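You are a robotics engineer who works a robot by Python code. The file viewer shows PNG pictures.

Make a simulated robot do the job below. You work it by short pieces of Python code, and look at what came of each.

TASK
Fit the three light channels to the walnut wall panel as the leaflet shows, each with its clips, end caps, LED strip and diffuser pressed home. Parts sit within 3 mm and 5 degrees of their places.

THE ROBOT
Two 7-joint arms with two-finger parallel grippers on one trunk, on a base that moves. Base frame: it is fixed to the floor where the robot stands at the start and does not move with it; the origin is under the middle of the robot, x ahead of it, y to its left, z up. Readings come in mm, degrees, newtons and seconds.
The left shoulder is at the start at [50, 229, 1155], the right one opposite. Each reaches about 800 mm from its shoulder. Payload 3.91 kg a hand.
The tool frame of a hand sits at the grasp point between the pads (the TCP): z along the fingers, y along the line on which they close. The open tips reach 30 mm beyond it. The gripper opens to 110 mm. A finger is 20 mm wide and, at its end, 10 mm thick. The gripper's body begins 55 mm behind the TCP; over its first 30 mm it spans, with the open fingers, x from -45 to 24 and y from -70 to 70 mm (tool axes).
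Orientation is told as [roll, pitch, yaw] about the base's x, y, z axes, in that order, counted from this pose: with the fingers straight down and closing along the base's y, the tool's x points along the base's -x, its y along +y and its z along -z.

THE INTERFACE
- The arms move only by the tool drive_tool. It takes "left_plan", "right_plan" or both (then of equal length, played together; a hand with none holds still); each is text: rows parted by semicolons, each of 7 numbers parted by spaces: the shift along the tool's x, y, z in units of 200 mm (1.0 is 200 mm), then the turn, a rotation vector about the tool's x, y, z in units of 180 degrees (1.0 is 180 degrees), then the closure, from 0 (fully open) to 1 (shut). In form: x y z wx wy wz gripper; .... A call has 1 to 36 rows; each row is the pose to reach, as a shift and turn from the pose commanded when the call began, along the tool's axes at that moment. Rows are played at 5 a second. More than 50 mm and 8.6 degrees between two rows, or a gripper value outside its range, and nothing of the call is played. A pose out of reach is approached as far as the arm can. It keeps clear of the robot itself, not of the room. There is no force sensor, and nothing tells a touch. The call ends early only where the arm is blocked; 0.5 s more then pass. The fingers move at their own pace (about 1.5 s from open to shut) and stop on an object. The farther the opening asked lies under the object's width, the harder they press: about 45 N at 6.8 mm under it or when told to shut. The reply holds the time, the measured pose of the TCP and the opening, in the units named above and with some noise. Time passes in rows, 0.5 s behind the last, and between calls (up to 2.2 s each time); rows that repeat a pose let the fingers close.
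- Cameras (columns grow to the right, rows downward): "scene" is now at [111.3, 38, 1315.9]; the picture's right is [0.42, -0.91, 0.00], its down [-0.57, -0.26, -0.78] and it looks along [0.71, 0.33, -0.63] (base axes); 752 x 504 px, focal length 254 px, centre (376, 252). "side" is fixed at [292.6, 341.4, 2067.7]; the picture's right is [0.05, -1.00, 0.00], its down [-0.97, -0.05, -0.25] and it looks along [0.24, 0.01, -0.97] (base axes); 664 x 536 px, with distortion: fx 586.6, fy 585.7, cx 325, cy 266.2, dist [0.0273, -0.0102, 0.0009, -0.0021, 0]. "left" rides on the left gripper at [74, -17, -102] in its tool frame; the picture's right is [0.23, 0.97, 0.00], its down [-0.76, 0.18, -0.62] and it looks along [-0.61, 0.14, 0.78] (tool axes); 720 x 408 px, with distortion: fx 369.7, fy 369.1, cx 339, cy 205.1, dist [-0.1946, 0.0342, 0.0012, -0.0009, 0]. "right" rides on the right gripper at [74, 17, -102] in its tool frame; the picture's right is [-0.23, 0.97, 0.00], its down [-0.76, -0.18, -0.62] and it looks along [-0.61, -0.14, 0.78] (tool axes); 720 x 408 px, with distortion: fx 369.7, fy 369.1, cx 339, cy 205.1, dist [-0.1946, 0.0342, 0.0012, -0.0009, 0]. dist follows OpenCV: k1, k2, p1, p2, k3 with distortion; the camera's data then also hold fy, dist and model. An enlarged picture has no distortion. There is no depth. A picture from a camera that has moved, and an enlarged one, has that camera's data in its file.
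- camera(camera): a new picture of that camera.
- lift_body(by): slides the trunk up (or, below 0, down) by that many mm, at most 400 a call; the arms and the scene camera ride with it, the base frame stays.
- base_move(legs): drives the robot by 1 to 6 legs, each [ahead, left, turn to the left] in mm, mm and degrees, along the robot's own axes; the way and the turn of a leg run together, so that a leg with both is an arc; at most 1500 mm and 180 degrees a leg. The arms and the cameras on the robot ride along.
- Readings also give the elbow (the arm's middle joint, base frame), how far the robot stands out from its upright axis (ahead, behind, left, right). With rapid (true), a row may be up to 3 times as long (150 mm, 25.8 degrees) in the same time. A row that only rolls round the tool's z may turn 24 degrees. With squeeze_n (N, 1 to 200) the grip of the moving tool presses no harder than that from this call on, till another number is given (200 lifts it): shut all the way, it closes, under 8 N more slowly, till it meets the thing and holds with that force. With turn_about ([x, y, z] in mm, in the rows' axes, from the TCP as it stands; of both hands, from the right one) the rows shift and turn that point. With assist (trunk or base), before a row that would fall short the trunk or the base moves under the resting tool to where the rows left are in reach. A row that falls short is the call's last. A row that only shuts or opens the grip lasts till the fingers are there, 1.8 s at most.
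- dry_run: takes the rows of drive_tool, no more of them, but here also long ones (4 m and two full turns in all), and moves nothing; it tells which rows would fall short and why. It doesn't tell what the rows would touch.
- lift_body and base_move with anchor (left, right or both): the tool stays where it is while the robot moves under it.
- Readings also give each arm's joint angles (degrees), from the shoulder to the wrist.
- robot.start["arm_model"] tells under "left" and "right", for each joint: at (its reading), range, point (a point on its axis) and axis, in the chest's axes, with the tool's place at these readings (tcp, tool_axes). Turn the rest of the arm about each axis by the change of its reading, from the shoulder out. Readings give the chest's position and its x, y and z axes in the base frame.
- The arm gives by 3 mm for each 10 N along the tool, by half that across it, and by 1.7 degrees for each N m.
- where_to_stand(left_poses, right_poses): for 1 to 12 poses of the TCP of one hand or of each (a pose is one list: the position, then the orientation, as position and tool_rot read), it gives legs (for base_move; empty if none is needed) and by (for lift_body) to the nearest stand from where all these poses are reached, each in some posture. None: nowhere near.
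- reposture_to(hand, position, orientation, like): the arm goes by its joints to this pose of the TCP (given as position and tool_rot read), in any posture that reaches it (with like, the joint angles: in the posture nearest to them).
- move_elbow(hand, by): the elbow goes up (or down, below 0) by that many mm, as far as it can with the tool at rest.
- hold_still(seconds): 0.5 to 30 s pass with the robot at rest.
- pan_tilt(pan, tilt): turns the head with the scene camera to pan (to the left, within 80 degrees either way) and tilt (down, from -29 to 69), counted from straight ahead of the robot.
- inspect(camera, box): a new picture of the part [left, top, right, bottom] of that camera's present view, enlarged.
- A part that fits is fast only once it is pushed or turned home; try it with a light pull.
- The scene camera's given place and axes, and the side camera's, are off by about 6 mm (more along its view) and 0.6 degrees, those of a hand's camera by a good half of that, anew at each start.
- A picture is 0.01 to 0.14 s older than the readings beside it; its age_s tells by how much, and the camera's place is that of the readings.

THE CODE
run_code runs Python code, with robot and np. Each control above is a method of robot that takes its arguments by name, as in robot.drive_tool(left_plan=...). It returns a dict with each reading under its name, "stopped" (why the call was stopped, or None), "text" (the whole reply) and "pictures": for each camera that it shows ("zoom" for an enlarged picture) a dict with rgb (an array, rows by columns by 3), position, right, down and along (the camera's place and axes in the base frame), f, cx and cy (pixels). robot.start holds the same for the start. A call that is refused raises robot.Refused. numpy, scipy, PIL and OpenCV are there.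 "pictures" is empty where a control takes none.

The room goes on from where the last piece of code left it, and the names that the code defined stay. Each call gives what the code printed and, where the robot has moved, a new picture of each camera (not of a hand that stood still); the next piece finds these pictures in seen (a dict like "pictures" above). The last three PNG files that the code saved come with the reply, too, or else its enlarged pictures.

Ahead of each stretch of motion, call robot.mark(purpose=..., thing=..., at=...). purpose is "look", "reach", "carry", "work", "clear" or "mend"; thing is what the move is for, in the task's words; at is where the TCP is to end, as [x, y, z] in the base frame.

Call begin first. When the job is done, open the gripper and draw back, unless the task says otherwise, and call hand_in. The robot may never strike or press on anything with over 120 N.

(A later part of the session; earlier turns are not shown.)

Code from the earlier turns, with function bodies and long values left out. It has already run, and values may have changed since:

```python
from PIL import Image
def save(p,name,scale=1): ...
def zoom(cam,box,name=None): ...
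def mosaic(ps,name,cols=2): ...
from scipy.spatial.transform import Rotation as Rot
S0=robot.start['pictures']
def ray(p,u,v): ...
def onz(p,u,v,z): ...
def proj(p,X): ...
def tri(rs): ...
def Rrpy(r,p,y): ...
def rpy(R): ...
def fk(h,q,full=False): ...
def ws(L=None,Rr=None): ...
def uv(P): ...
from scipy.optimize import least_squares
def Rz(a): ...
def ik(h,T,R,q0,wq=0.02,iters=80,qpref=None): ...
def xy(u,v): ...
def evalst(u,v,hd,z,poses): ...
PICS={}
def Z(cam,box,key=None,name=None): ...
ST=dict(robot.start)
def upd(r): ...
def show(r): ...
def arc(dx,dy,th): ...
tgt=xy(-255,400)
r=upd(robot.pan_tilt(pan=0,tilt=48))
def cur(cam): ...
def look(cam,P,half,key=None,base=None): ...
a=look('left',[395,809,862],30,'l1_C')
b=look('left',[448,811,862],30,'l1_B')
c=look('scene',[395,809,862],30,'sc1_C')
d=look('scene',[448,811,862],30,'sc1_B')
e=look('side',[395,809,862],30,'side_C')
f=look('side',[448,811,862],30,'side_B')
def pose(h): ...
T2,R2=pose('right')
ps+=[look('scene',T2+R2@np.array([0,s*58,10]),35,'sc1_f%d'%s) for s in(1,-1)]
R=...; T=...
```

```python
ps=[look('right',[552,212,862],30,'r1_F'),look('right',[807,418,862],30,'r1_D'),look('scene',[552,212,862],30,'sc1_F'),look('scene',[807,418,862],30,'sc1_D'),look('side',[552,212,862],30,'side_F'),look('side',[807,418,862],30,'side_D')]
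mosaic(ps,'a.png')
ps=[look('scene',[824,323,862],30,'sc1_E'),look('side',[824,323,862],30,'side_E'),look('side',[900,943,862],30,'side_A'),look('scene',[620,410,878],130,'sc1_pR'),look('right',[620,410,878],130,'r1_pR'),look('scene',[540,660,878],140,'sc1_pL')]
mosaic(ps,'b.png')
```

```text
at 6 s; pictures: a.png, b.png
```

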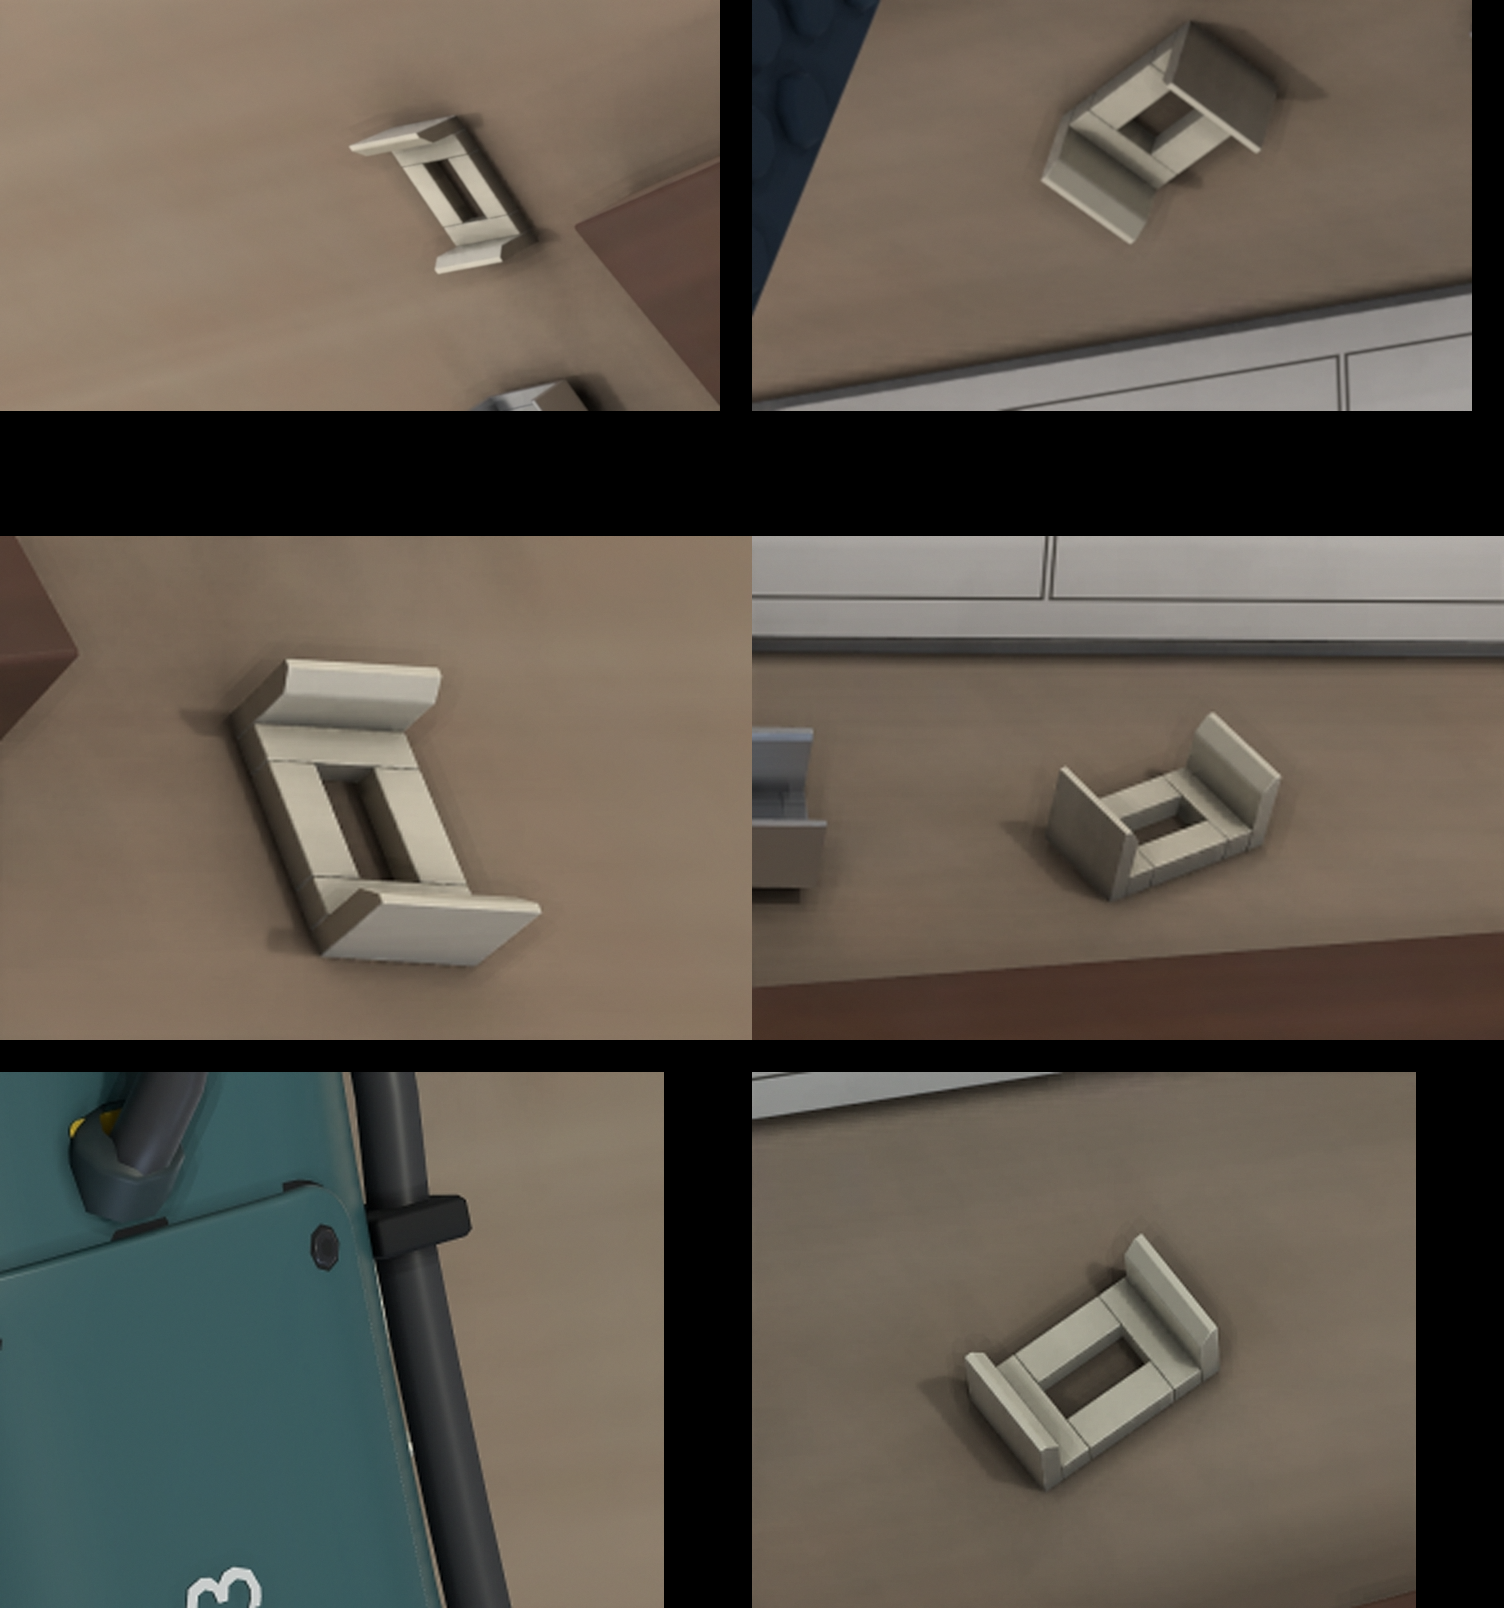

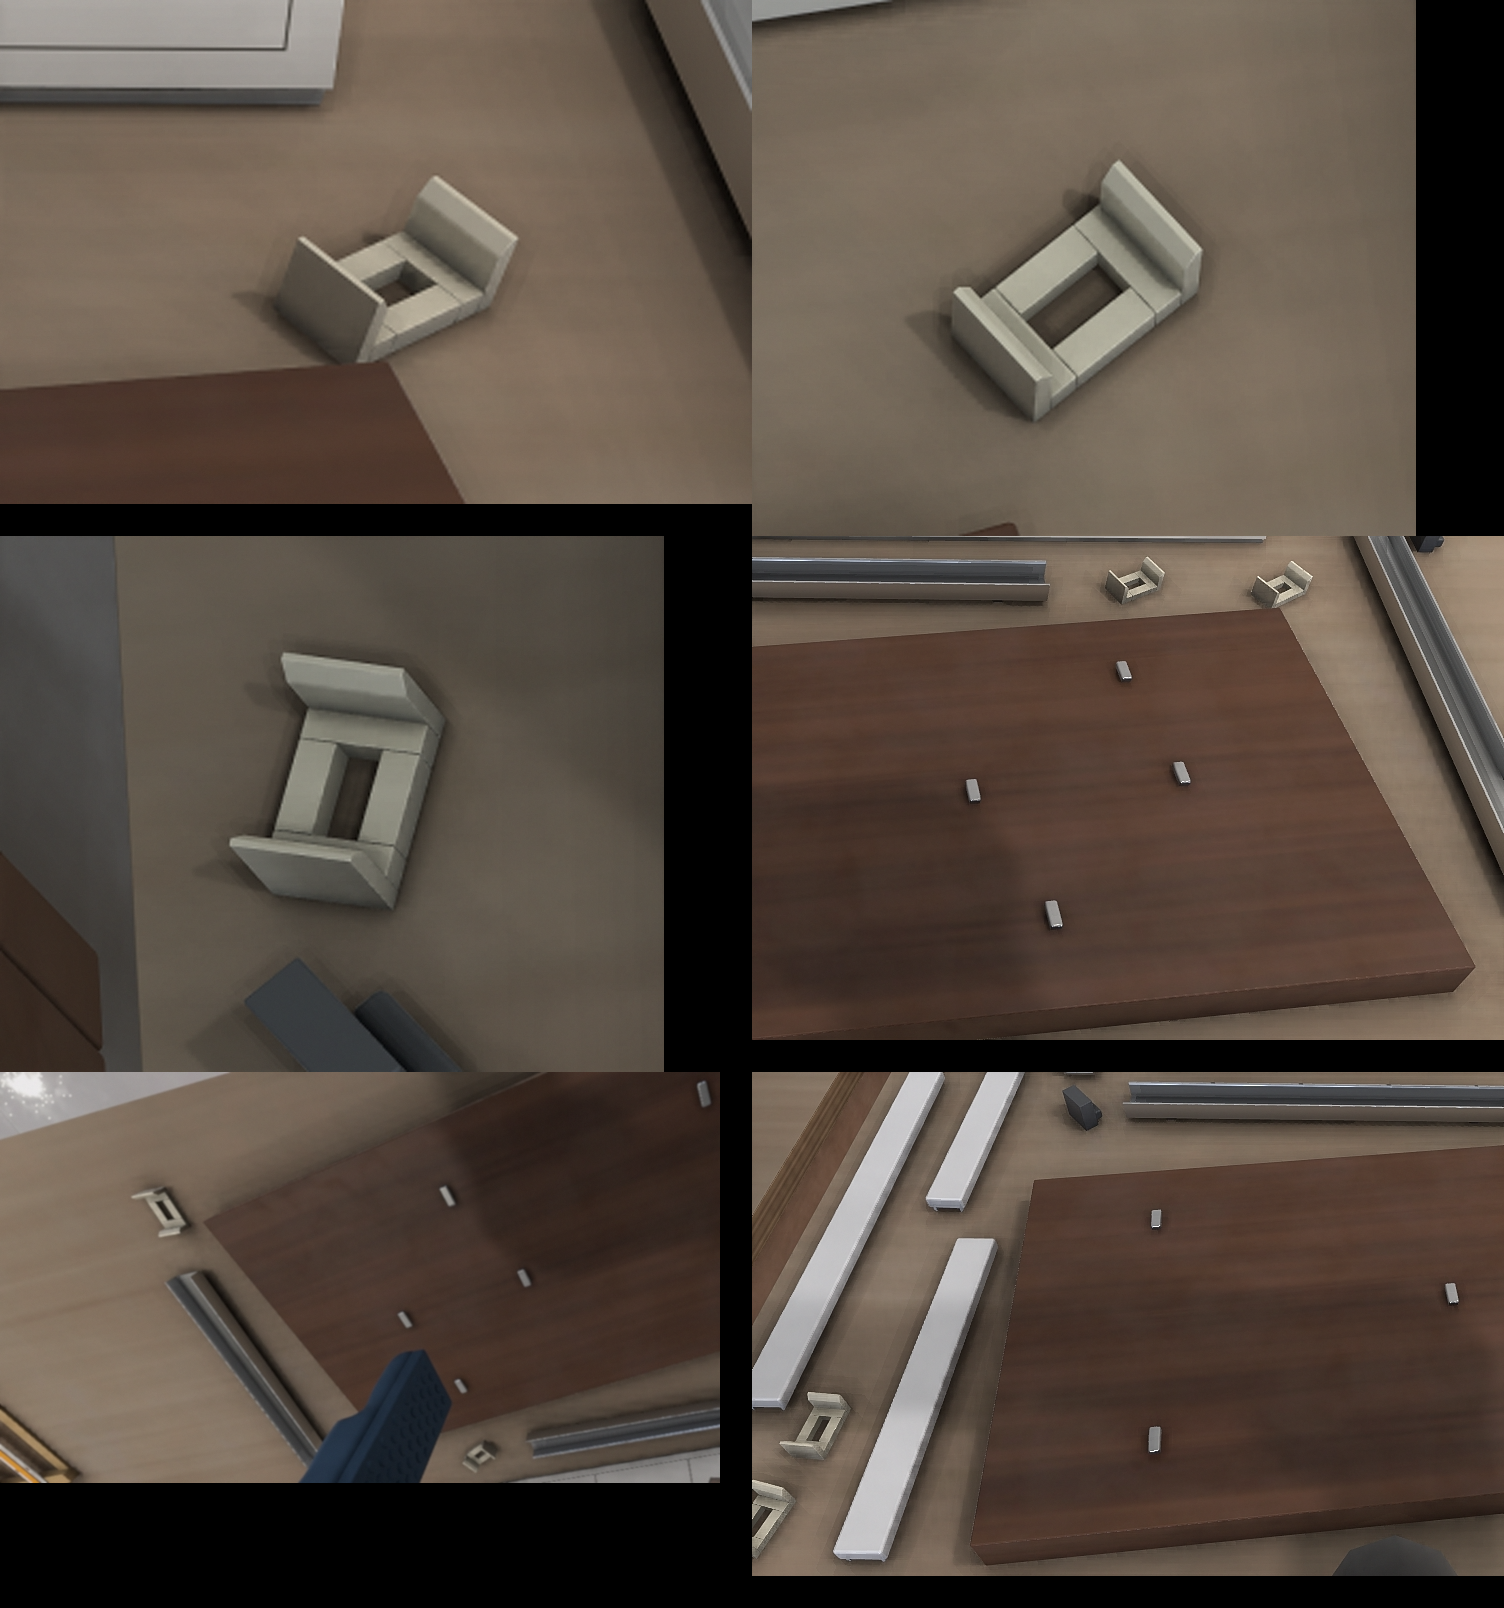

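```python
src=r'''
PAR={};PRI={};OBS=[]
def par(n,v,s=None):
    PAR[n]=float(v)
    if s is not None: PRI[n]=(float(v),s)
for c,st,sr in(('left',3.5,.35),('right',3.5,.35),('scene',7,.6),('side',8,.6)):
    for k in 'xyz': par(c+'.t'+k,0,st);par(c+'.r'+k,0,sr)
MOUNT={}
for h,s in(('left',1),('right',-1)):
    R_=Rrpy(*robot.start[h+'_tool_rot']);p=S0[h]
    al=np.array([-74,17*s,0.]);al=al/np.linalg.norm(al)*0.6238;al[2]=np.sqrt(1-0.6238**2)
    ri=np.array([17*s,74,0.]);ri/=np.linalg.norm(ri)
    MOUNT[h]=(np.array([74,-17*s,-102.]),np.stack([ri,np.cross(al,ri),al],1))
def camof(p,P=None):
    P=P or PAR;c=p['cam']
    if c in MOUNT:
        T,R=p['pose'];k='%s@%s'%(c,p['t'])
        if k+'x' in P:
            T=T+np.array([P[k+a] for a in 'xyz']);R=Rot.from_rotvec(np.radians([P[k+a] for a in 'uvw'])).as_matrix()@R
        o=T+R@MOUNT[c][0];A=R@MOUNT[c][1]
    else:
        o=np.array(p['position']);A=np.stack([p['right'],p['down'],p['along']],1)
        k='%s@%s'%(c,p['t'])
        if k+'x' in P:
            o=o+np.array([P[k+a] for a in 'xyz']);A=Rot.from_rotvec(np.radians([P[k+a] for a in 'uvw'])).as_matrix()@A
    o=o+A@np.array([P[c+'.t'+k] for k in 'xyz'])
    A=A@Rot.from_rotvec(np.radians([P[c+'.r'+k] for k in 'xyz'])).as_matrix()
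    q=dict(p);q.update(position=o,right=A[:,0],down=A[:,1],along=A[:,2]);return q
def toolof(p,P=None):
    P=P or PAR;T,R=p['pose'];k='%s@%s'%(p['cam'],p['t'])
    if k+'x' in P:
        T=T+np.array([P[k+a] for a in 'xyz']);R=Rot.from_rotvec(np.radians([P[k+a] for a in 'uvw'])).as_matrix()@R
    return T,R
def ev(e,P):
    if isinstance(e,str):
        s=0
        for t in e.replace('-','+-').split('+'):
            if not t: continue
            sg=-1 if t[0]=='-' else 1;t=t.lstrip('-')
            s+=sg*(P[t] if t in P else float(t))
        return s
    return e
def world(obj,loc,P=None,p=None):
    P=P or PAR;l=np.array([ev(e,P) for e in loc],float)
    if obj=='tool':
        T,R=toolof(p,P);return T+R@l
    a=np.radians(P[obj+'.a']);c,s=np.cos(a),np.sin(a)
    return np.array([P[obj+'.x']+c*l[0]-s*l[1],P[obj+'.y']+s*l[0]+c*l[1],P['zt']+l[2]])
def newobj(n,x,y,a): par(n+'.x',x,50);par(n+'.y',y,50);par(n+'.a',a,30)
def obs(key,obj,pts,off=(0,0),sig=2.):
    p=PICS[key];k='%s@%s'%(p['cam'],p['t'])
    if p['cam']!='side' and k+'x' not in PAR:
        st,sr=(0.5,0.08) if p['cam']!='scene' else (1.,0.15)
        for a in 'xyz': par(k+a,0,st)
        for a in 'uvw': par(k+a,0,sr)
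    for loc,px in pts: OBS.append((key,obj,loc,np.array(px,float)-off,sig))
def resid(P,obsl):
    cams={};r=[]
    for key,obj,loc,px,sig in obsl:
        if key not in cams: cams[key]=camof(PICS[key],P)
        r.append((proj(cams[key],world(obj,loc,P,PICS[key]))[0]-px)/sig)
    return np.array(r)
def solve(free=None,obsl=None,verbose=True):
    names=[n for n in PAR if free is None or n in free];obsl=obsl or OBS
    def f(x):
        P=dict(PAR);P.update(zip(names,x))
        return np.r_[resid(P,obsl).ravel(),[(P[n]-PRI[n][0])/PRI[n][1] for n in names if n in PRI]]
    s=least_squares(f,[PAR[n] for n in names],loss='soft_l1',f_scale=2,diff_step=None,x_scale='jac',max_nfev=15)
    PAR.update(zip(names,s.x));C=np.linalg.pinv(s.jac.T@s.jac)
    global SD;SD=dict(zip(names,np.sqrt(np.diag(C))))
    r=resid(PAR,obsl)
    if verbose:
        print('rms',np.sqrt((r**2).mean()))
        for o,e in zip(obsl,r):
            if np.linalg.norm(e)>2.2: print('  big',o[0],o[1],o[2],e*o[4])
def pp(*pre):
    print('; '.join('%s=%.2f(%.2f)'%(n,PAR[n],SD.get(n,0)) for n in PAR if n.startswith(pre)))
'''
exec(src)
for k,p in PICS.items():
    if p['cam'] in MOUNT:
        S=robot.start if p['t']==0 else ST;h=p['cam'];p['pose']=(np.array(S[h+'_position']),Rrpy(*S[h+'_tool_rot']));p['gap']=S[h+'_finger_gap']
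def Z(cam,box,key=None,name=None):
    p=robot.inspect(camera=cam,box=[float(b) for b in box])['pictures']['zoom'];p=dict(p);p['cam']=cam;p['t']=ST.get('time_s')
    if cam in MOUNT: p['pose']=pose(cam);p['gap']=ST[cam+'_finger_gap']
    if key: PICS[key]=p
    if name: save(p,name)
    return p
for h in MOUNT: print(MOUNT[h][1].T, Rrpy(*robot.start[h+'_tool_rot']).T@S0[h]['along'])
par('zt',856,20)
for n,v in dict(A=15.5,B=9,H=15,tb=4,sa=7,sb=3.3,PA=120,PB=240,PT=22,SH=3.5).items(): par(n,v,5)
for n,x,y,a in(('cC',395,809,-5),('cB',448,811,3),('cF',552,212,10),('cD',807,418,-50),('cE',824,323,-50),('cA',900,943,-12),('pan',590,515,19)): newobj(n,x,y,a)
def cl(s):
    # s like 's+-' slot, 'b+-' bottom, 't+-' top
    a=s[1].strip('+');b=s[2].strip('+')
    return {'s':(a+'sa',b+'sb','tb'),'b':(a+'A',b+'B',0),'t':(a+'A',b+'B','H')}[s[0]]
def clipobs(key,obj,d,off=(0,0),sig=2.): obs(key,obj,[(cl(k),v) for k,v in d.items()],off,sig)
clipobs('l1_C','cC',{'s--':(407,171),'s-+':(438,187),'s+-':(381,246),'s++':(414,263),'b--':(396,108),'b-+':(485,155),'t+-':(329,289),'t++':(419,333),'t--':(382,124),'t-+':(476,171)})
clipobs('sc1_C','cC',{'s++':(484,709),'s+-':(530,723),'s-+':(404,822),'s--':(452,836),'b--':(462,925),'b-+':(333,892),'b+-':(626,688),'t-+':(271,838),'t--':(402,874),'t++':(445,601),'t+-':(573,633)},(0,536))
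clipobs('side_C','cC',{'s++':(346,1288),'s+-':(397,1293),'s-+':(329,1399),'s--':(381,1403),'b--':(423,1471),'b+-':(461,1237),'t-+':(245,1450),'t--':(383,1462),'t++':(285,1214),'t+-':(422,1223)},(0,1072))
clipobs('l1_B','cB',{'s--':(1155,170),'s-+':(1191,180),'s+-':(1141,245),'s++':(1178,257),'b--':(1135,107),'b-+':(1235,138),'t+-':(1089,305),'t++':(1191,336)},(752,0))
clipobs('sc1_B','cB',{'s++':(1222,730),'s+-':(1272,733),'b--':(1243,921),'b+-':(1358,696),'t-+':(1046,850),'t--':(1190,863),'t++':(1171,624),'t+-':(1312,635)},(752,536))
clipobs('side_B','cB',{'s++':(1094,1297),'s+-':(1146,1294),'s-+':(1093,1407),'s--':(1145,1403),'b--':(1197,1465),'b+-':(1199,1234),'t-+':(1021,1460),'t--':(1160,1449),'t++':(1024,1228),'t+-':(1162,1217)},(752,1072))
clipobs('r1_F','cF',{'s--':(422,163),'s-+':(449,159),'s+-':(461,222),'s++':(485,217),'t--':(350,148),'t+-':(437,273),'t++':(501,260),'b-+':(457,116),'b++':(540,241)})
clipobs('sc1_F','cF',{'s++':(316,764),'s+-':(372,767),'s-+':(357,879),'s--':(416,882),'b-+':(323,957),'b--':(476,966),'t-+':(381,903),'t--':(541,911),'t++':(287,659),'t+-':(439,668),'b++':(229,719)},(0,536))
clipobs('r1_D','cD',{'t+-':(1042,180),'t++':(1131,243),'b--':(1192,21),'t--':(1173,82),'t-+':(1261,149),'s+-':(1120,126),'s++':(1152,151)},(752,0))
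clipobs('sc1_D','cD',{'t-+':(1061,769),'t--':(1126,834),'b--':(1112,900),'t++':(1213,712),'t+-':(1280,776),'s++':(1181,796),'s+-':(1207,821)},(752,536))
clipobs('side_D','cD',{'t-+':(966,1357),'t--':(1042,1450),'b--':(1046,1490),'t++':(1141,1234),'t+-':(1218,1328),'s++':(1122,1323),'s+-':(1150,1358),'s-+':(1041,1383),'s--':(1069,1417)},(752,1072))
clipobs('sc1_E','cE',{'t-+':(299,240),'t--':(379,307),'t++':(436,176),'t+-':(518,238),'s++':(406,261),'s+-':(436,285)})
clipobs('side_E','cE',{'t-+':(954,290),'t--':(1036,380),'b--':(1035,421),'t++':(1118,160),'t+-':(1201,250),'s++':(1099,253),'s+-':(1130,287),'s-+':(1025,317),'s--':(1055,350)},(752,0))
clipobs('side_A','cA',{'t++':(283,653),'t+-':(404,668),'t-+':(230,845),'t--':(353,862),'b--':(394,909),'b+-':(445,724),'s++':(336,743),'s+-':(380,750)},(0,536))
# panel: local x = depth, y = left
ST0=dict(L1=(75,140),L2=(75,-130),S1=(0,-35),S2=(0,-145),M1=(-75,140),M2=(-75,-55))
for n,(a,b) in ST0.items(): par(n+'a',a,20);par(n+'b',b,20)
def stud(n): return (n+'a',n+'b','PT+SH')
def corner(s): return (s[0].strip('+')+'PA',s[1].strip('+')+'PB','PT')
def panobs(key,d,off=(0,0),sig=1.):
    obs(key,'pan',[((stud(k) if k in ST0 else corner(k) if len(k)==2 else corner(k)[:2]+(0,)),v) for k,v in d.items()],off,sig)
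panobs('side_panel',{'L1':(132,229),'L2':(437.3,145.7),'S1':(347.5,257.3),'S2':(472.7,223),'M2':(398.5,332.5),'M1':(177.5,395),'+-':(545,69),'--':(624,325),'++':(31,207),'-+':(90,474)})
panobs('sc0_panel',{'L1':(175.5,120.5),'L2':(552.5,142.5),'S1':(377,195),'S2':(545,205.5),'M2':(378.5,268.5),'+-':(717,122),'--':(680,347),'--0':(679,377)},sig=1.5)
panobs('sc1_pR',{'L2':(1124,669),'S2':(1182,771.5),'S1':(973,789),'M2':(1054,913),'+-':(1280,608),'--':(1475,967),'--0':(1453,991)},(752,536))
panobs('sc1_pL',{'L1':(1156,1218),'S1':(1452,1292),'M1':(1155,1438),'++':(1034,1180),'-+':(971,1546),'-+0':(987,1565)},(752,1072))
panobs('r1_pR',{'M2':(447,1196),'S1':(524,1278),'S2':(404.5,1319.5),'L2':(460.5,1386.5),'M1':(703.5,1094),'--':(204,1221)},(0,1072))
panobs('r1_F',{'--':(575,227)},sig=2);panobs('sc1_F',{'--':(78,654)},(0,536),sig=2);panobs('sc1_E',{'+-':(388,362)},sig=2)
panobs('r0_studs',{'M2':(389,110),'S1':(446,202),'S2':(210.5,296)},sig=1.5);panobs('l0_stud',{'M2':(285,198)},sig=3)
panobs('r1_f-1',{'L2':(495.5,630)},(0,504),sig=1.5);panobs('r1_f1',{'L1':(885,651)},(752,504),sig=1.5)
par('fw',9.5,1.5);par('fy',55.3,0.7);par('fz',30,0.4)
obs('l1_f-1','tool',[(('fw','-fy','fz'),(469,128)),(('-fw','-fy','fz'),(470,258))],sig=3)
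obs('l1_f1','tool',[(('fw','fy','fz'),(1098,87)),(('-fw','fy','fz'),(1032,209))],(752,0),sig=3)
obs('r1_f-1','tool',[(('fw','-fy','fz'),(413,547)),(('-fw','-fy','fz'),(476,668))],(0,504),sig=3)
obs('r1_f1','tool',[(('fw','fy','fz'),(1026,592)),(('-fw','fy','fz'),(1025,720))],(752,504),sig=3)
solve();pp('left.','right.');pp('scene.','side.');pp('zt','A','B','H','tb','sa','sb','P','SH','f');pp('c','pan');pp('L','S1','S2','M')
```

```text
[[ 0.22  0.97  0.  ]
 [-0.76  0.17 -0.62]
 [-0.61  0.14  0.78]] [-0.61  0.14  0.78]
[[-0.22  0.97  0.  ]
 [-0.76 -0.17 -0.62]
 [-0.61 -0.14  0.78]] [-0.61 -0.14  0.78]
rms 2.809170060328528
  big sc1_F cF ('A', 'B', 0) [ 1.39 -5.7 ]
  big side_A cA ('A', '-B', 0) [-1.18 -6.04]
  big side_panel pan ('PA', '-PB', 'PT') [ 0.35 -2.31]
  big side_panel pan ('PA', 'PB', 'PT') [-14.9    0.79]
  big side_panel pan ('-PA', 'PB', 'PT') [-16.88   4.63]
  big sc1_pL pan ('PA', 'PB', 'PT') [-18.63  -0.26]
  big sc1_pL pan ('-PA', 'PB', 'PT') [-28.07  -0.02]
  big sc1_pL pan ('-PA', 'PB', 0) [-29.25  -0.93]
  big l1_f-1 tool ('fw', '-fy', 'fz') [19.21  2.78]
  big l1_f-1 tool ('-fw', '-fy', 'fz') [16.95 -0.81]
  big l1_f1 tool ('fw', 'fy', 'fz') [6.34 2.55]
  big r1_f-1 tool ('-fw', '-fy', 'fz') [6.55 3.61]
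left.tx=-3.29(1.07); left.rx=0.01(0.20); left.ty=0.19(0.75); left.ry=-0.55(0.25); left.tz=-1.24(1.85); left.rz=-0.02(0.17); right.tx=-0.64(0.58); right.rx=-0.05(0.14); right.ty=0.50(0.61); right.ry=-0.53(0.16); right.tz=-2.57(1.66); right.rz=0.03(0.11)
scene.tx=-0.89(1.64); scene.rx=-0.03(0.14); scene.ty=-0.08(1.64); scene.ry=-0.09(0.16); scene.tz=-2.73(2.12); scene.rz=-0.19(0.16); side.tx=-0.24(4.33); side.rx=-0.01(0.20); side.ty=0.06(4.31); side.ry=-0.01(0.20); side.tz=0.61(2.92); side.rz=0.08(0.11)
zt=854.96(1.99); A=15.35(0.05); B=8.93(0.04); H=14.31(0.15); tb=3.68(0.15); sa=7.24(0.05); sb=3.32(0.05); PA=120.16(0.39); PB=236.37(2.23); PT=21.95(0.55); SH=3.62(0.76); fw=9.94(0.21); fy=55.90(0.59); fz=30.77(0.64)
cC.x=395.29(1.18); cC.y=806.46(1.22); cC.a=-0.93(0.24); cB.x=447.71(1.22); cB.y=807.71(1.23); cB.a=7.77(0.25); cF.x=549.45(1.38); cF.y=213.16(1.61); cF.a=9.03(0.31); cD.x=803.57(1.68); cD.y=416.38(1.55); cD.a=-49.85(0.29); cE.x=820.06(1.76); cE.y=324.00(1.67); cE.a=-46.39(0.36); cA.x=904.13(2.20); cA.y=942.45(1.94); cA.a=-4.98(0.42); pan.x=589.78(1.32); pan.y=515.66(2.45); pan.a=18.92(0.13)
L1a=74.14(0.89); L1b=143.51(2.07); L2a=74.78(0.73); L2b=-126.84(2.11); S1a=-0.13(0.70); S1b=-26.62(2.11); S2a=-0.27(0.67); S2b=-136.85(2.15); M1a=-75.79(0.80); M1b=138.41(2.20); M2a=-75.44(0.64); M2b=-51.78(2.17)
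at 6 s; pictures: none, as the robot has not moved
```

```python
src=r'''
class Track(dict):
    def __init__(s,d): dict.__init__(s,d);s.used=set()
    def __getitem__(s,k): s.used.add(k);return dict.__getitem__(s,k)
def solve(free=None,obsl=None,verbose=True,its=8,thr=2.2):
    global SD
    obsl=obsl or OBS
    groups={}
    for o in obsl: groups.setdefault(o[0],[]).append(o)
    deps={}
    for k,g in groups.items():
        t=Track(PAR);resid(t,g);deps[k]=[n for n in t.used if free is None or n in free]
    names=sorted(set(sum(deps.values(),[])));ix={n:i for i,n in enumerate(names)}
    for it in range(its):
        Hs=np.zeros((len(names),)*2);b=np.zeros(len(names))
        for k,g in groups.items():
            r=resid(PAR,g);w=1/np.sqrt(1+(np.linalg.norm(r,axis=1)/2)**2) if it>1 else np.ones(len(r));w=np.repeat(w,r.shape[1]);r=r.ravel()
            J=[]
            for n in deps[k]:
                v=PAR[n];PAR[n]=v+1e-3;J.append((resid(PAR,g).ravel()-r)/1e-3);PAR[n]=v
            if not J: continue
            J=np.array(J).T;ii=[ix[n] for n in deps[k]]
            Hs[np.ix_(ii,ii)]+=J.T@(J*w[:,None]);b[ii]+=J.T@(w*r)
        for n in names:
            if n in PRI: Hs[ix[n],ix[n]]+=1/PRI[n][1]**2;b[ix[n]]+=(PAR[n]-PRI[n][0])/PRI[n][1]**2
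        d=-np.linalg.solve(Hs,b)
        for n in names: PAR[n]+=d[ix[n]]
        if it>2 and np.abs(d).max()<0.01: break
    SD.update(zip(names,np.sqrt(np.diag(np.linalg.inv(Hs)))))
    r=resid(PAR,obsl)
    if verbose:
        print('rms %.2f it %d'%(np.sqrt((r**2).mean()),it))
        for o,e in zip(obsl,r):
            if np.linalg.norm(e)>thr: print('  big',o[0],o[1],o[2],e*o[4])
'''
exec(src)
import time;t0=time.time()
solve();print(time.time()-t0);pp('left.','right.');pp('scene.','side.');pp('zt','A','B','H','tb','sa','sb','P','SH','f');pp('c','pan');pp('L','S1','S2','M')
```

```text
rms 0.53 it 4
  big side_A cA ('A', '-B', 0) [-0.71 -5.23]
1.4970996379852295
left.tx=-2.44(0.63); left.rx=-0.12(0.18); left.ty=0.06(0.61); left.ry=-0.31(0.19); left.tz=1.58(1.47); left.rz=0.23(0.15); right.tx=-0.66(0.46); right.rx=-0.07(0.13); right.ty=0.77(0.51); right.ry=-0.31(0.14); right.tz=-1.45(1.47); right.rz=-0.03(0.09)
scene.tx=-3.45(1.45); scene.rx=-0.15(0.13); scene.ty=0.03(1.36); scene.ry=-0.41(0.14); scene.tz=1.25(1.83); scene.rz=-0.25(0.14); side.tx=-5.49(4.03); side.rx=0.02(0.19); side.ty=-1.17(4.05); side.ry=0.05(0.18); side.tz=4.03(2.56); side.rz=0.02(0.10)
zt=848.66(1.68); A=15.37(0.05); B=8.93(0.04); H=14.64(0.14); tb=3.99(0.14); sa=7.24(0.05); sb=3.34(0.05); PA=119.57(0.32); PB=229.59(0.51); PT=24.30(0.47); SH=4.68(0.69); fw=9.74(0.18); fy=55.42(0.52); fz=29.98(0.40)
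cC.x=397.49(1.09); cC.y=811.27(0.87); cC.a=-0.87(0.22); cB.x=450.11(1.12); cB.y=812.58(0.89); cB.a=7.80(0.24); cF.x=552.80(1.24); cF.y=216.60(1.37); cF.a=9.25(0.29); cD.x=807.24(1.51); cD.y=420.79(1.26); cD.a=-49.76(0.28); cE.x=823.75(1.57); cE.y=328.17(1.39); cE.a=-46.36(0.35); cA.x=907.36(1.97); cA.y=947.98(1.56); cA.a=-4.92(0.41); pan.x=592.92(1.18); pan.y=513.36(0.99); pan.a=19.14(0.10)
L1a=74.80(0.71); L1b=150.10(0.51); L2a=74.73(0.63); L2b=-119.71(0.50); S1a=-0.12(0.57); S1b=-19.73(0.35); S2a=-0.29(0.58); S2b=-129.79(0.47); M1a=-75.12(0.60); M1b=144.89(0.53); M2a=-75.15(0.53); M2b=-44.73(0.37)
at 6 s; pictures: none, as the robot has not moved
```

```python
src=r'''
CMD={}
def sync(h,gap=None):
    g=gap if gap is not None else (CMD[h][6] if h in CMD else 110.)
    o=np.array(ST[h+'_tool_rot'],float)
    if h in CMD: o[2]+=360*np.round((CMD[h][5]-o[2])/360)
    CMD[h]=np.r_[ST[h+'_position'],o,g]
def traj(h,wps,smooth=2.):
    # wps: (x,y,z,roll,pitch,yaw,gap[,mm per row]) ; ('wait',rows)
    P=[CMD[h].copy()];t=[0.]
    for w in wps:
        if w[0]=='wait': P.append(P[-1].copy());t.append(t[-1]+w[1]);continue
        v=w[7] if len(w)>7 else 46.
        q=np.array(w[:7],float);d=q-P[-1]
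        ang=np.degrees(Rot.from_matrix(Rrpy(*q[3:6])@Rrpy(*P[-1][3:6]).T).magnitude());ang=max(ang,np.linalg.norm(d[3:6]))
        t.append(t[-1]+max(np.linalg.norm(d[:3])/v,ang/8.2,1e-3));P.append(q)
    return np.array(t),np.array(P),smooth
def sample(tr,n=None):
    t,P,sm=tr;Tt=t[-1]+sm
    n=n or max(1,int(np.ceil(Tt-1e-6)))
    out=[]
    for k in range(1,n+1):
        tt=Tt*k/n-np.linspace(0,sm,21)
        out.append([np.interp(tt,t,P[:,j]).mean() for j in range(7)])
    out=np.array(out);out[-1]=P[-1];return out
def rowsof(c,rows):
    R=Rrpy(*c[3:6]);s=[]
    for w in rows:
        d=R.T@(w[:3]-c[:3])/200;rv=Rot.from_matrix(R.T@Rrpy(*w[3:6])).as_rotvec()/np.pi
        s.append(' '.join('%.6f'%x for x in list(d)+list(rv)+[np.clip(1-w[6]/110,0,1)]))
    return '; '.join(s)
LOG=[]
def mkrows(left=None,right=None,smooth=2.,stretch=True):
    trs={h:traj(h,w,smooth) for h,w in(('left',left),('right',right)) if w is not None}
    n=max(len(sample(t)) for t in trs.values())
    if stretch: return {h:sample(t,n) for h,t in trs.items()}
    out={h:sample(t) for h,t in trs.items()}
    return {h:np.vstack([r]+[r[-1:]]*(n-len(r))) for h,r in out.items()}
def dry(left=None,right=None,smooth=2.):
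    rows=mkrows(left,right,smooth);n=len(next(iter(rows.values())))
    idx=np.unique(np.linspace(0,n-1,min(n,36)).round().astype(int))
    r=robot.dry_run(**{h+'_plan':rowsof(CMD[h],v[idx]) for h,v in rows.items()});print(n,'rows:',r['text']);return r
def go(left=None,right=None,smooth=2.,stretch=True,quiet=False,**kw):
    rows=mkrows(left,right,smooth,stretch);n=len(next(iter(rows.values())))
    nc=int(np.ceil(n/36))
    for part in np.array_split(np.arange(n),nc):
        r=robot.drive_tool(**{h+'_plan':rowsof(CMD[h],v[part]) for h,v in rows.items()},**kw);upd(r)
        for h,v in rows.items(): CMD[h]=v[part[-1]].copy()
        for h in rows:
            if h in r['pictures']:
                T,R=pose(h);p=r['pictures'][h];LOG.append((h,r['time_s'],CMD[h].copy(),T,np.array(ST[h+'_tool_rot']),{k:p[k] for k in('position','right','down','along')},ST[h+'_joint angles']))
        if r['stopped']: print('STOPPED',r['stopped'],'\n',r['text']);break
    if not quiet:
        for h in rows: rep(h)
    return r
def rep(h):
    T=np.array(ST[h+'_position']);o=np.array(ST[h+'_tool_rot']);do=(o-CMD[h][3:6]+180)%360-180
    s=''
    if LOG:
        l=[x for x in LOG if x[0]==h]
        if l and l[-1][1]==ST['time_s']: s='cam-off %s'%(Rrpy(*o).T@(l[-1][5]['position']-T)-MOUNT[h][0])
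    print('t%.1f'%ST['time_s'],h,T,o,'gap',ST[h+'_finger_gap'],'| meas-cmd',T-CMD[h][:3],do,s,'q',np.round(ST[h+'_joint angles']).astype(int).tolist())
def cur(cam):
    p=dict(robot.camera(camera=cam)['pictures'][cam]);p['cam']=cam;p['t']=ST.get('time_s')
    if cam in MOUNT: p['pose']=pose(cam)
    return p
def look(cam,P,half,key=None):
    p=camof(cur(cam));c=proj(p,P)[0];d=(np.array(P)-p['position'])@p['along']
    H,W=p['rgb'].shape[:2];hh=half*p['f']/d;hw=hh*W/H
    hw=min(hw,W/2-1);hh=min(hh,H/2-1)
    cx=np.clip(c[0],hw,W-hw);cy=np.clip(c[1],hh,H-hh)
    return Z(cam,[cx-hw,cy-hh,cx+hw,cy+hh],key)
def opos(n,z=0): return np.array([PAR[n+'.x'],PAR[n+'.y'],PAR['zt']+z])
'''
exec(src)
sync('left');sync('right');CMD['left'][3:6]=[0,0,12.7];CMD['right'][3:6]=[0,0,12.7]
zt=PAR['zt']
Lw=[(*opos('cC',130),0,0,PAR['cC.a']-90,50),(*opos('cC',70),0,0,PAR['cC.a']-90,44,30)]
Rw=[(*opos('cF',130),0,0,PAR['cF.a']-90,50),(*opos('cF',70),0,0,PAR['cF.a']-90,44,30)]
r=dry(Lw,Rw)
```

```text
17 rows: every row is in reach
at 6 s; pictures: scene, side
```

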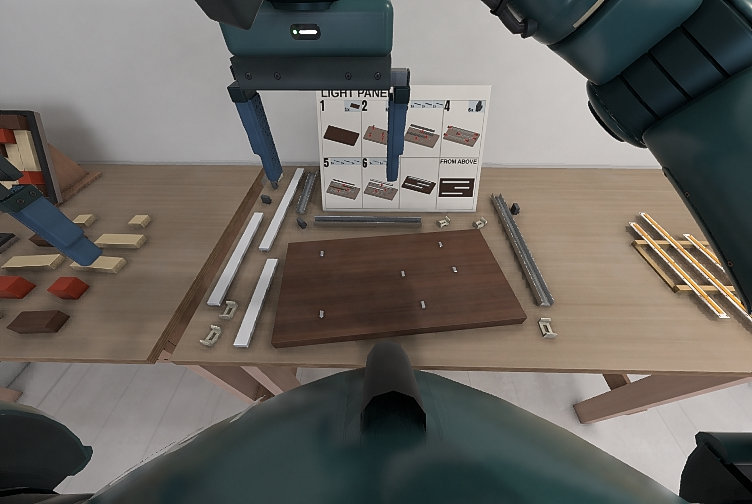

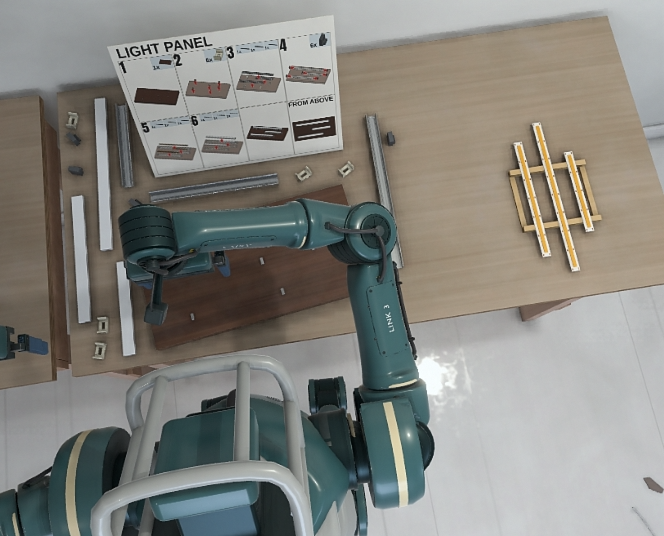

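```python
Z('scene',[434,160,482,208],'leaf_above')
robot.mark(purpose='reach',thing='clips (one for each hand)',at=[float(v) for v in opos('cC',32)])
r=go(Lw,Rw)
ps=[look('left',opos('cC',7),22,'l2_C'),look('right',opos('cF',7),22,'r2_F')]
for h,k in(('left','l2_f'),('right','r2_f')):
    T,R=pose(h);ps.append(look(h,T+R@np.array([0,0,28]),22,k))
ps+=[look('left',opos('cB',7),22,'l2_B'),look('right',world('pan',corner('--')),30,'r2_c')]
mosaic(ps,'a.png')
```

```text
t9.9 left [399.4 811.9 916.6] [ -0.1   0.  -91. ] gap 44.4 | meas-cmd [ 1.91  0.63 -2.06] [-0.1   0.   -0.13]  q [-35, 114, 16, 135, 90, -62, -48]
t9.9 right [552.4 215.6 917.2] [  0.1   0.  -80.5] gap 43.8 | meas-cmd [-0.4  -1.   -1.46] [0.1  0.   0.25]  q [92, 79, -102, 130, -97, 82, -35]
at 10 s; pictures: scene, right, left, side, a.png
```

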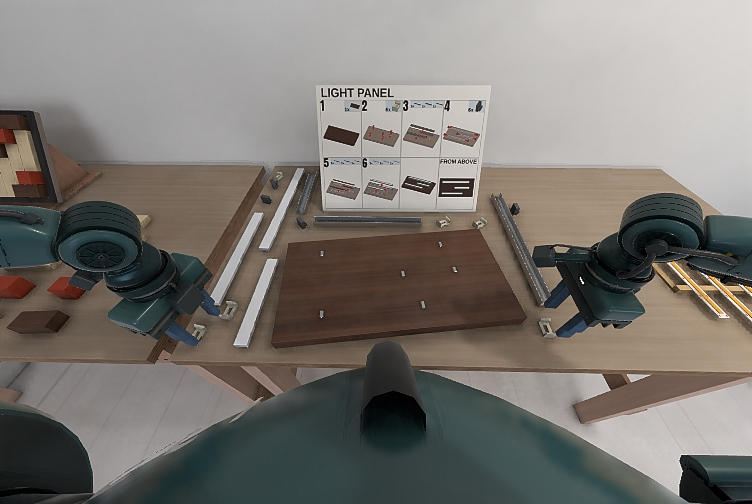

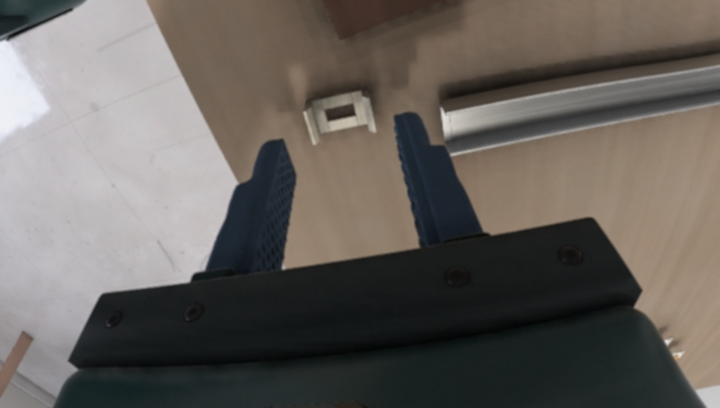

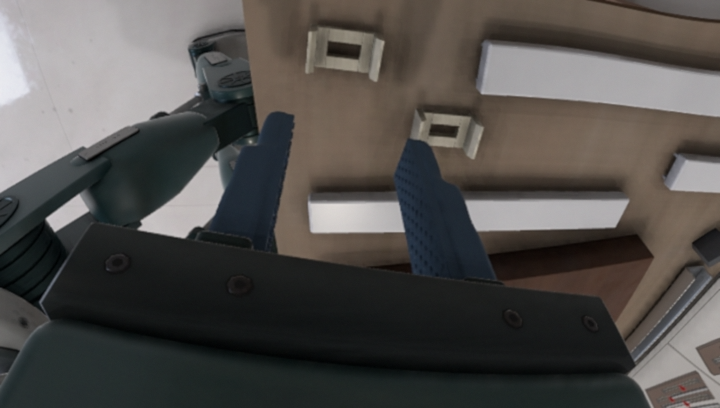

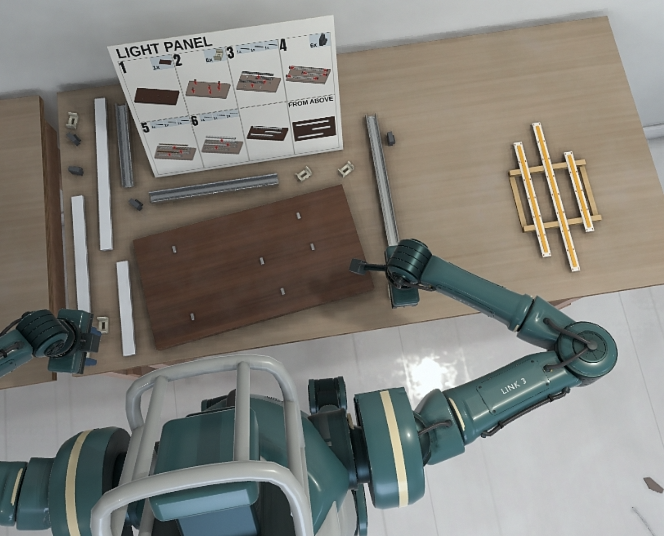

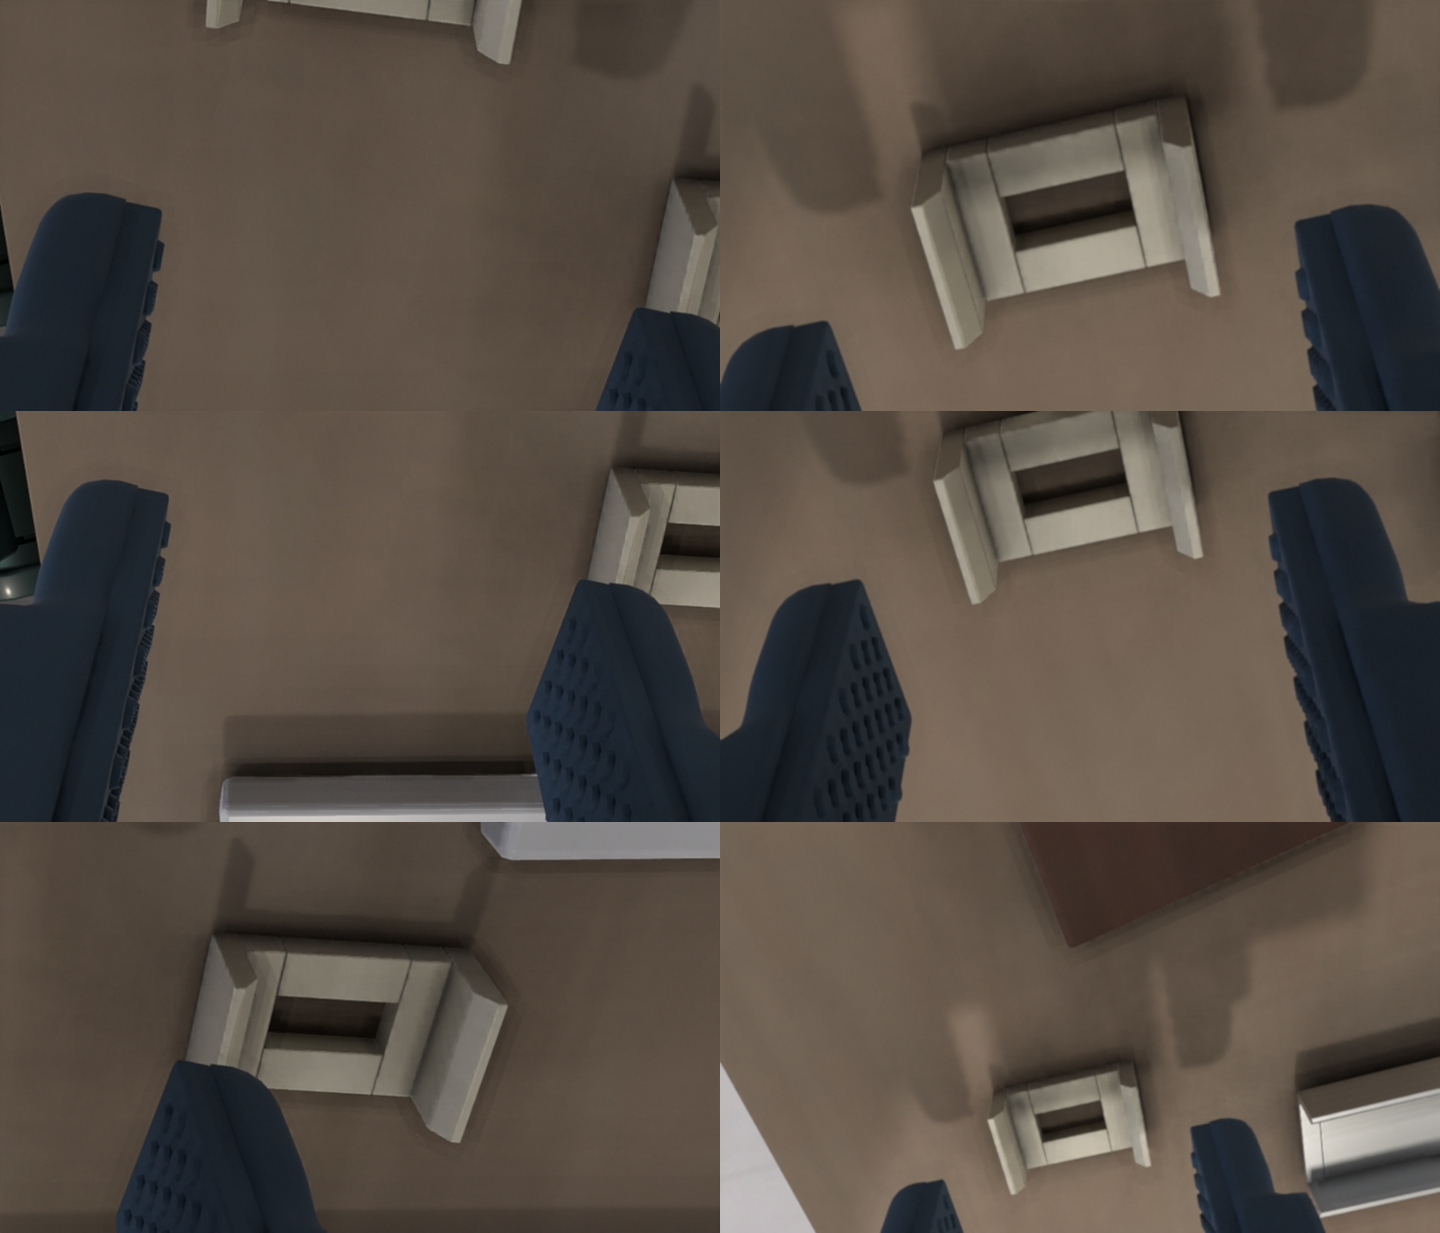

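```python
print(r['text'])
p=camof(cur('left'));print(onz(p,344,50,PAR['zt']+4), proj(p,opos('cC',4)))
a=Z('scene',[160,290,270,365]);b=Z('left',[280,0,420,100],'l2_C')
c=Z('side',[40,280,160,390]);
im=Image.fromarray(S0['side']['rgb']).crop((40,280,160,390)).resize((585,536),Image.BICUBIC)
mosaic([a,b,c,{'rgb':np.array(im)}],'a.png')
print(r['pictures'].keys())
```

```text
time_s: 9.9
left_position: [399.4, 811.9, 916.6]
left_tool_rot: [-0.1, 0.0, -91.0]
left_finger_gap: 44.4
left_joint angles: [-35.4, 113.9, 16.4, 134.6, 89.7, -61.6, -48.4]
left_elbow: [194.7, 974.9, 1250.3]
right_position: [552.4, 215.6, 917.2]
right_tool_rot: [0.1, 0.0, -80.5]
right_finger_gap: 43.8
right_joint angles: [91.8, 79.2, -102.5, 130.5, -96.8, 81.6, -34.9]
right_elbow: [406.6, -41.2, 1153.8]
left joints allow a turn about the tool's z of: [120.0, -220.0]
right joints allow a turn about the tool's z of: [200.0, -130.0]
trunk travel left (down, up): [-375.0, 128.0]
robot x, y, heading: [164.8, 449.3, 12.8]
stands out: [384.0, 295.0, 583.0, 594.0]
chest position: [166.4, 446.6, 1154.7]
chest axes: [[0.9757, 0.2191, 0.0001], [-0.2191, 0.9757, -0.0001], [-0.0001, 0.0001, 1.0]]
head pan, tilt: [0.1, 48.0]
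[392.24 841.42 852.66] [[341.74 112.96]]
dict_keys([])
at 10 s; pictures: a.png
```

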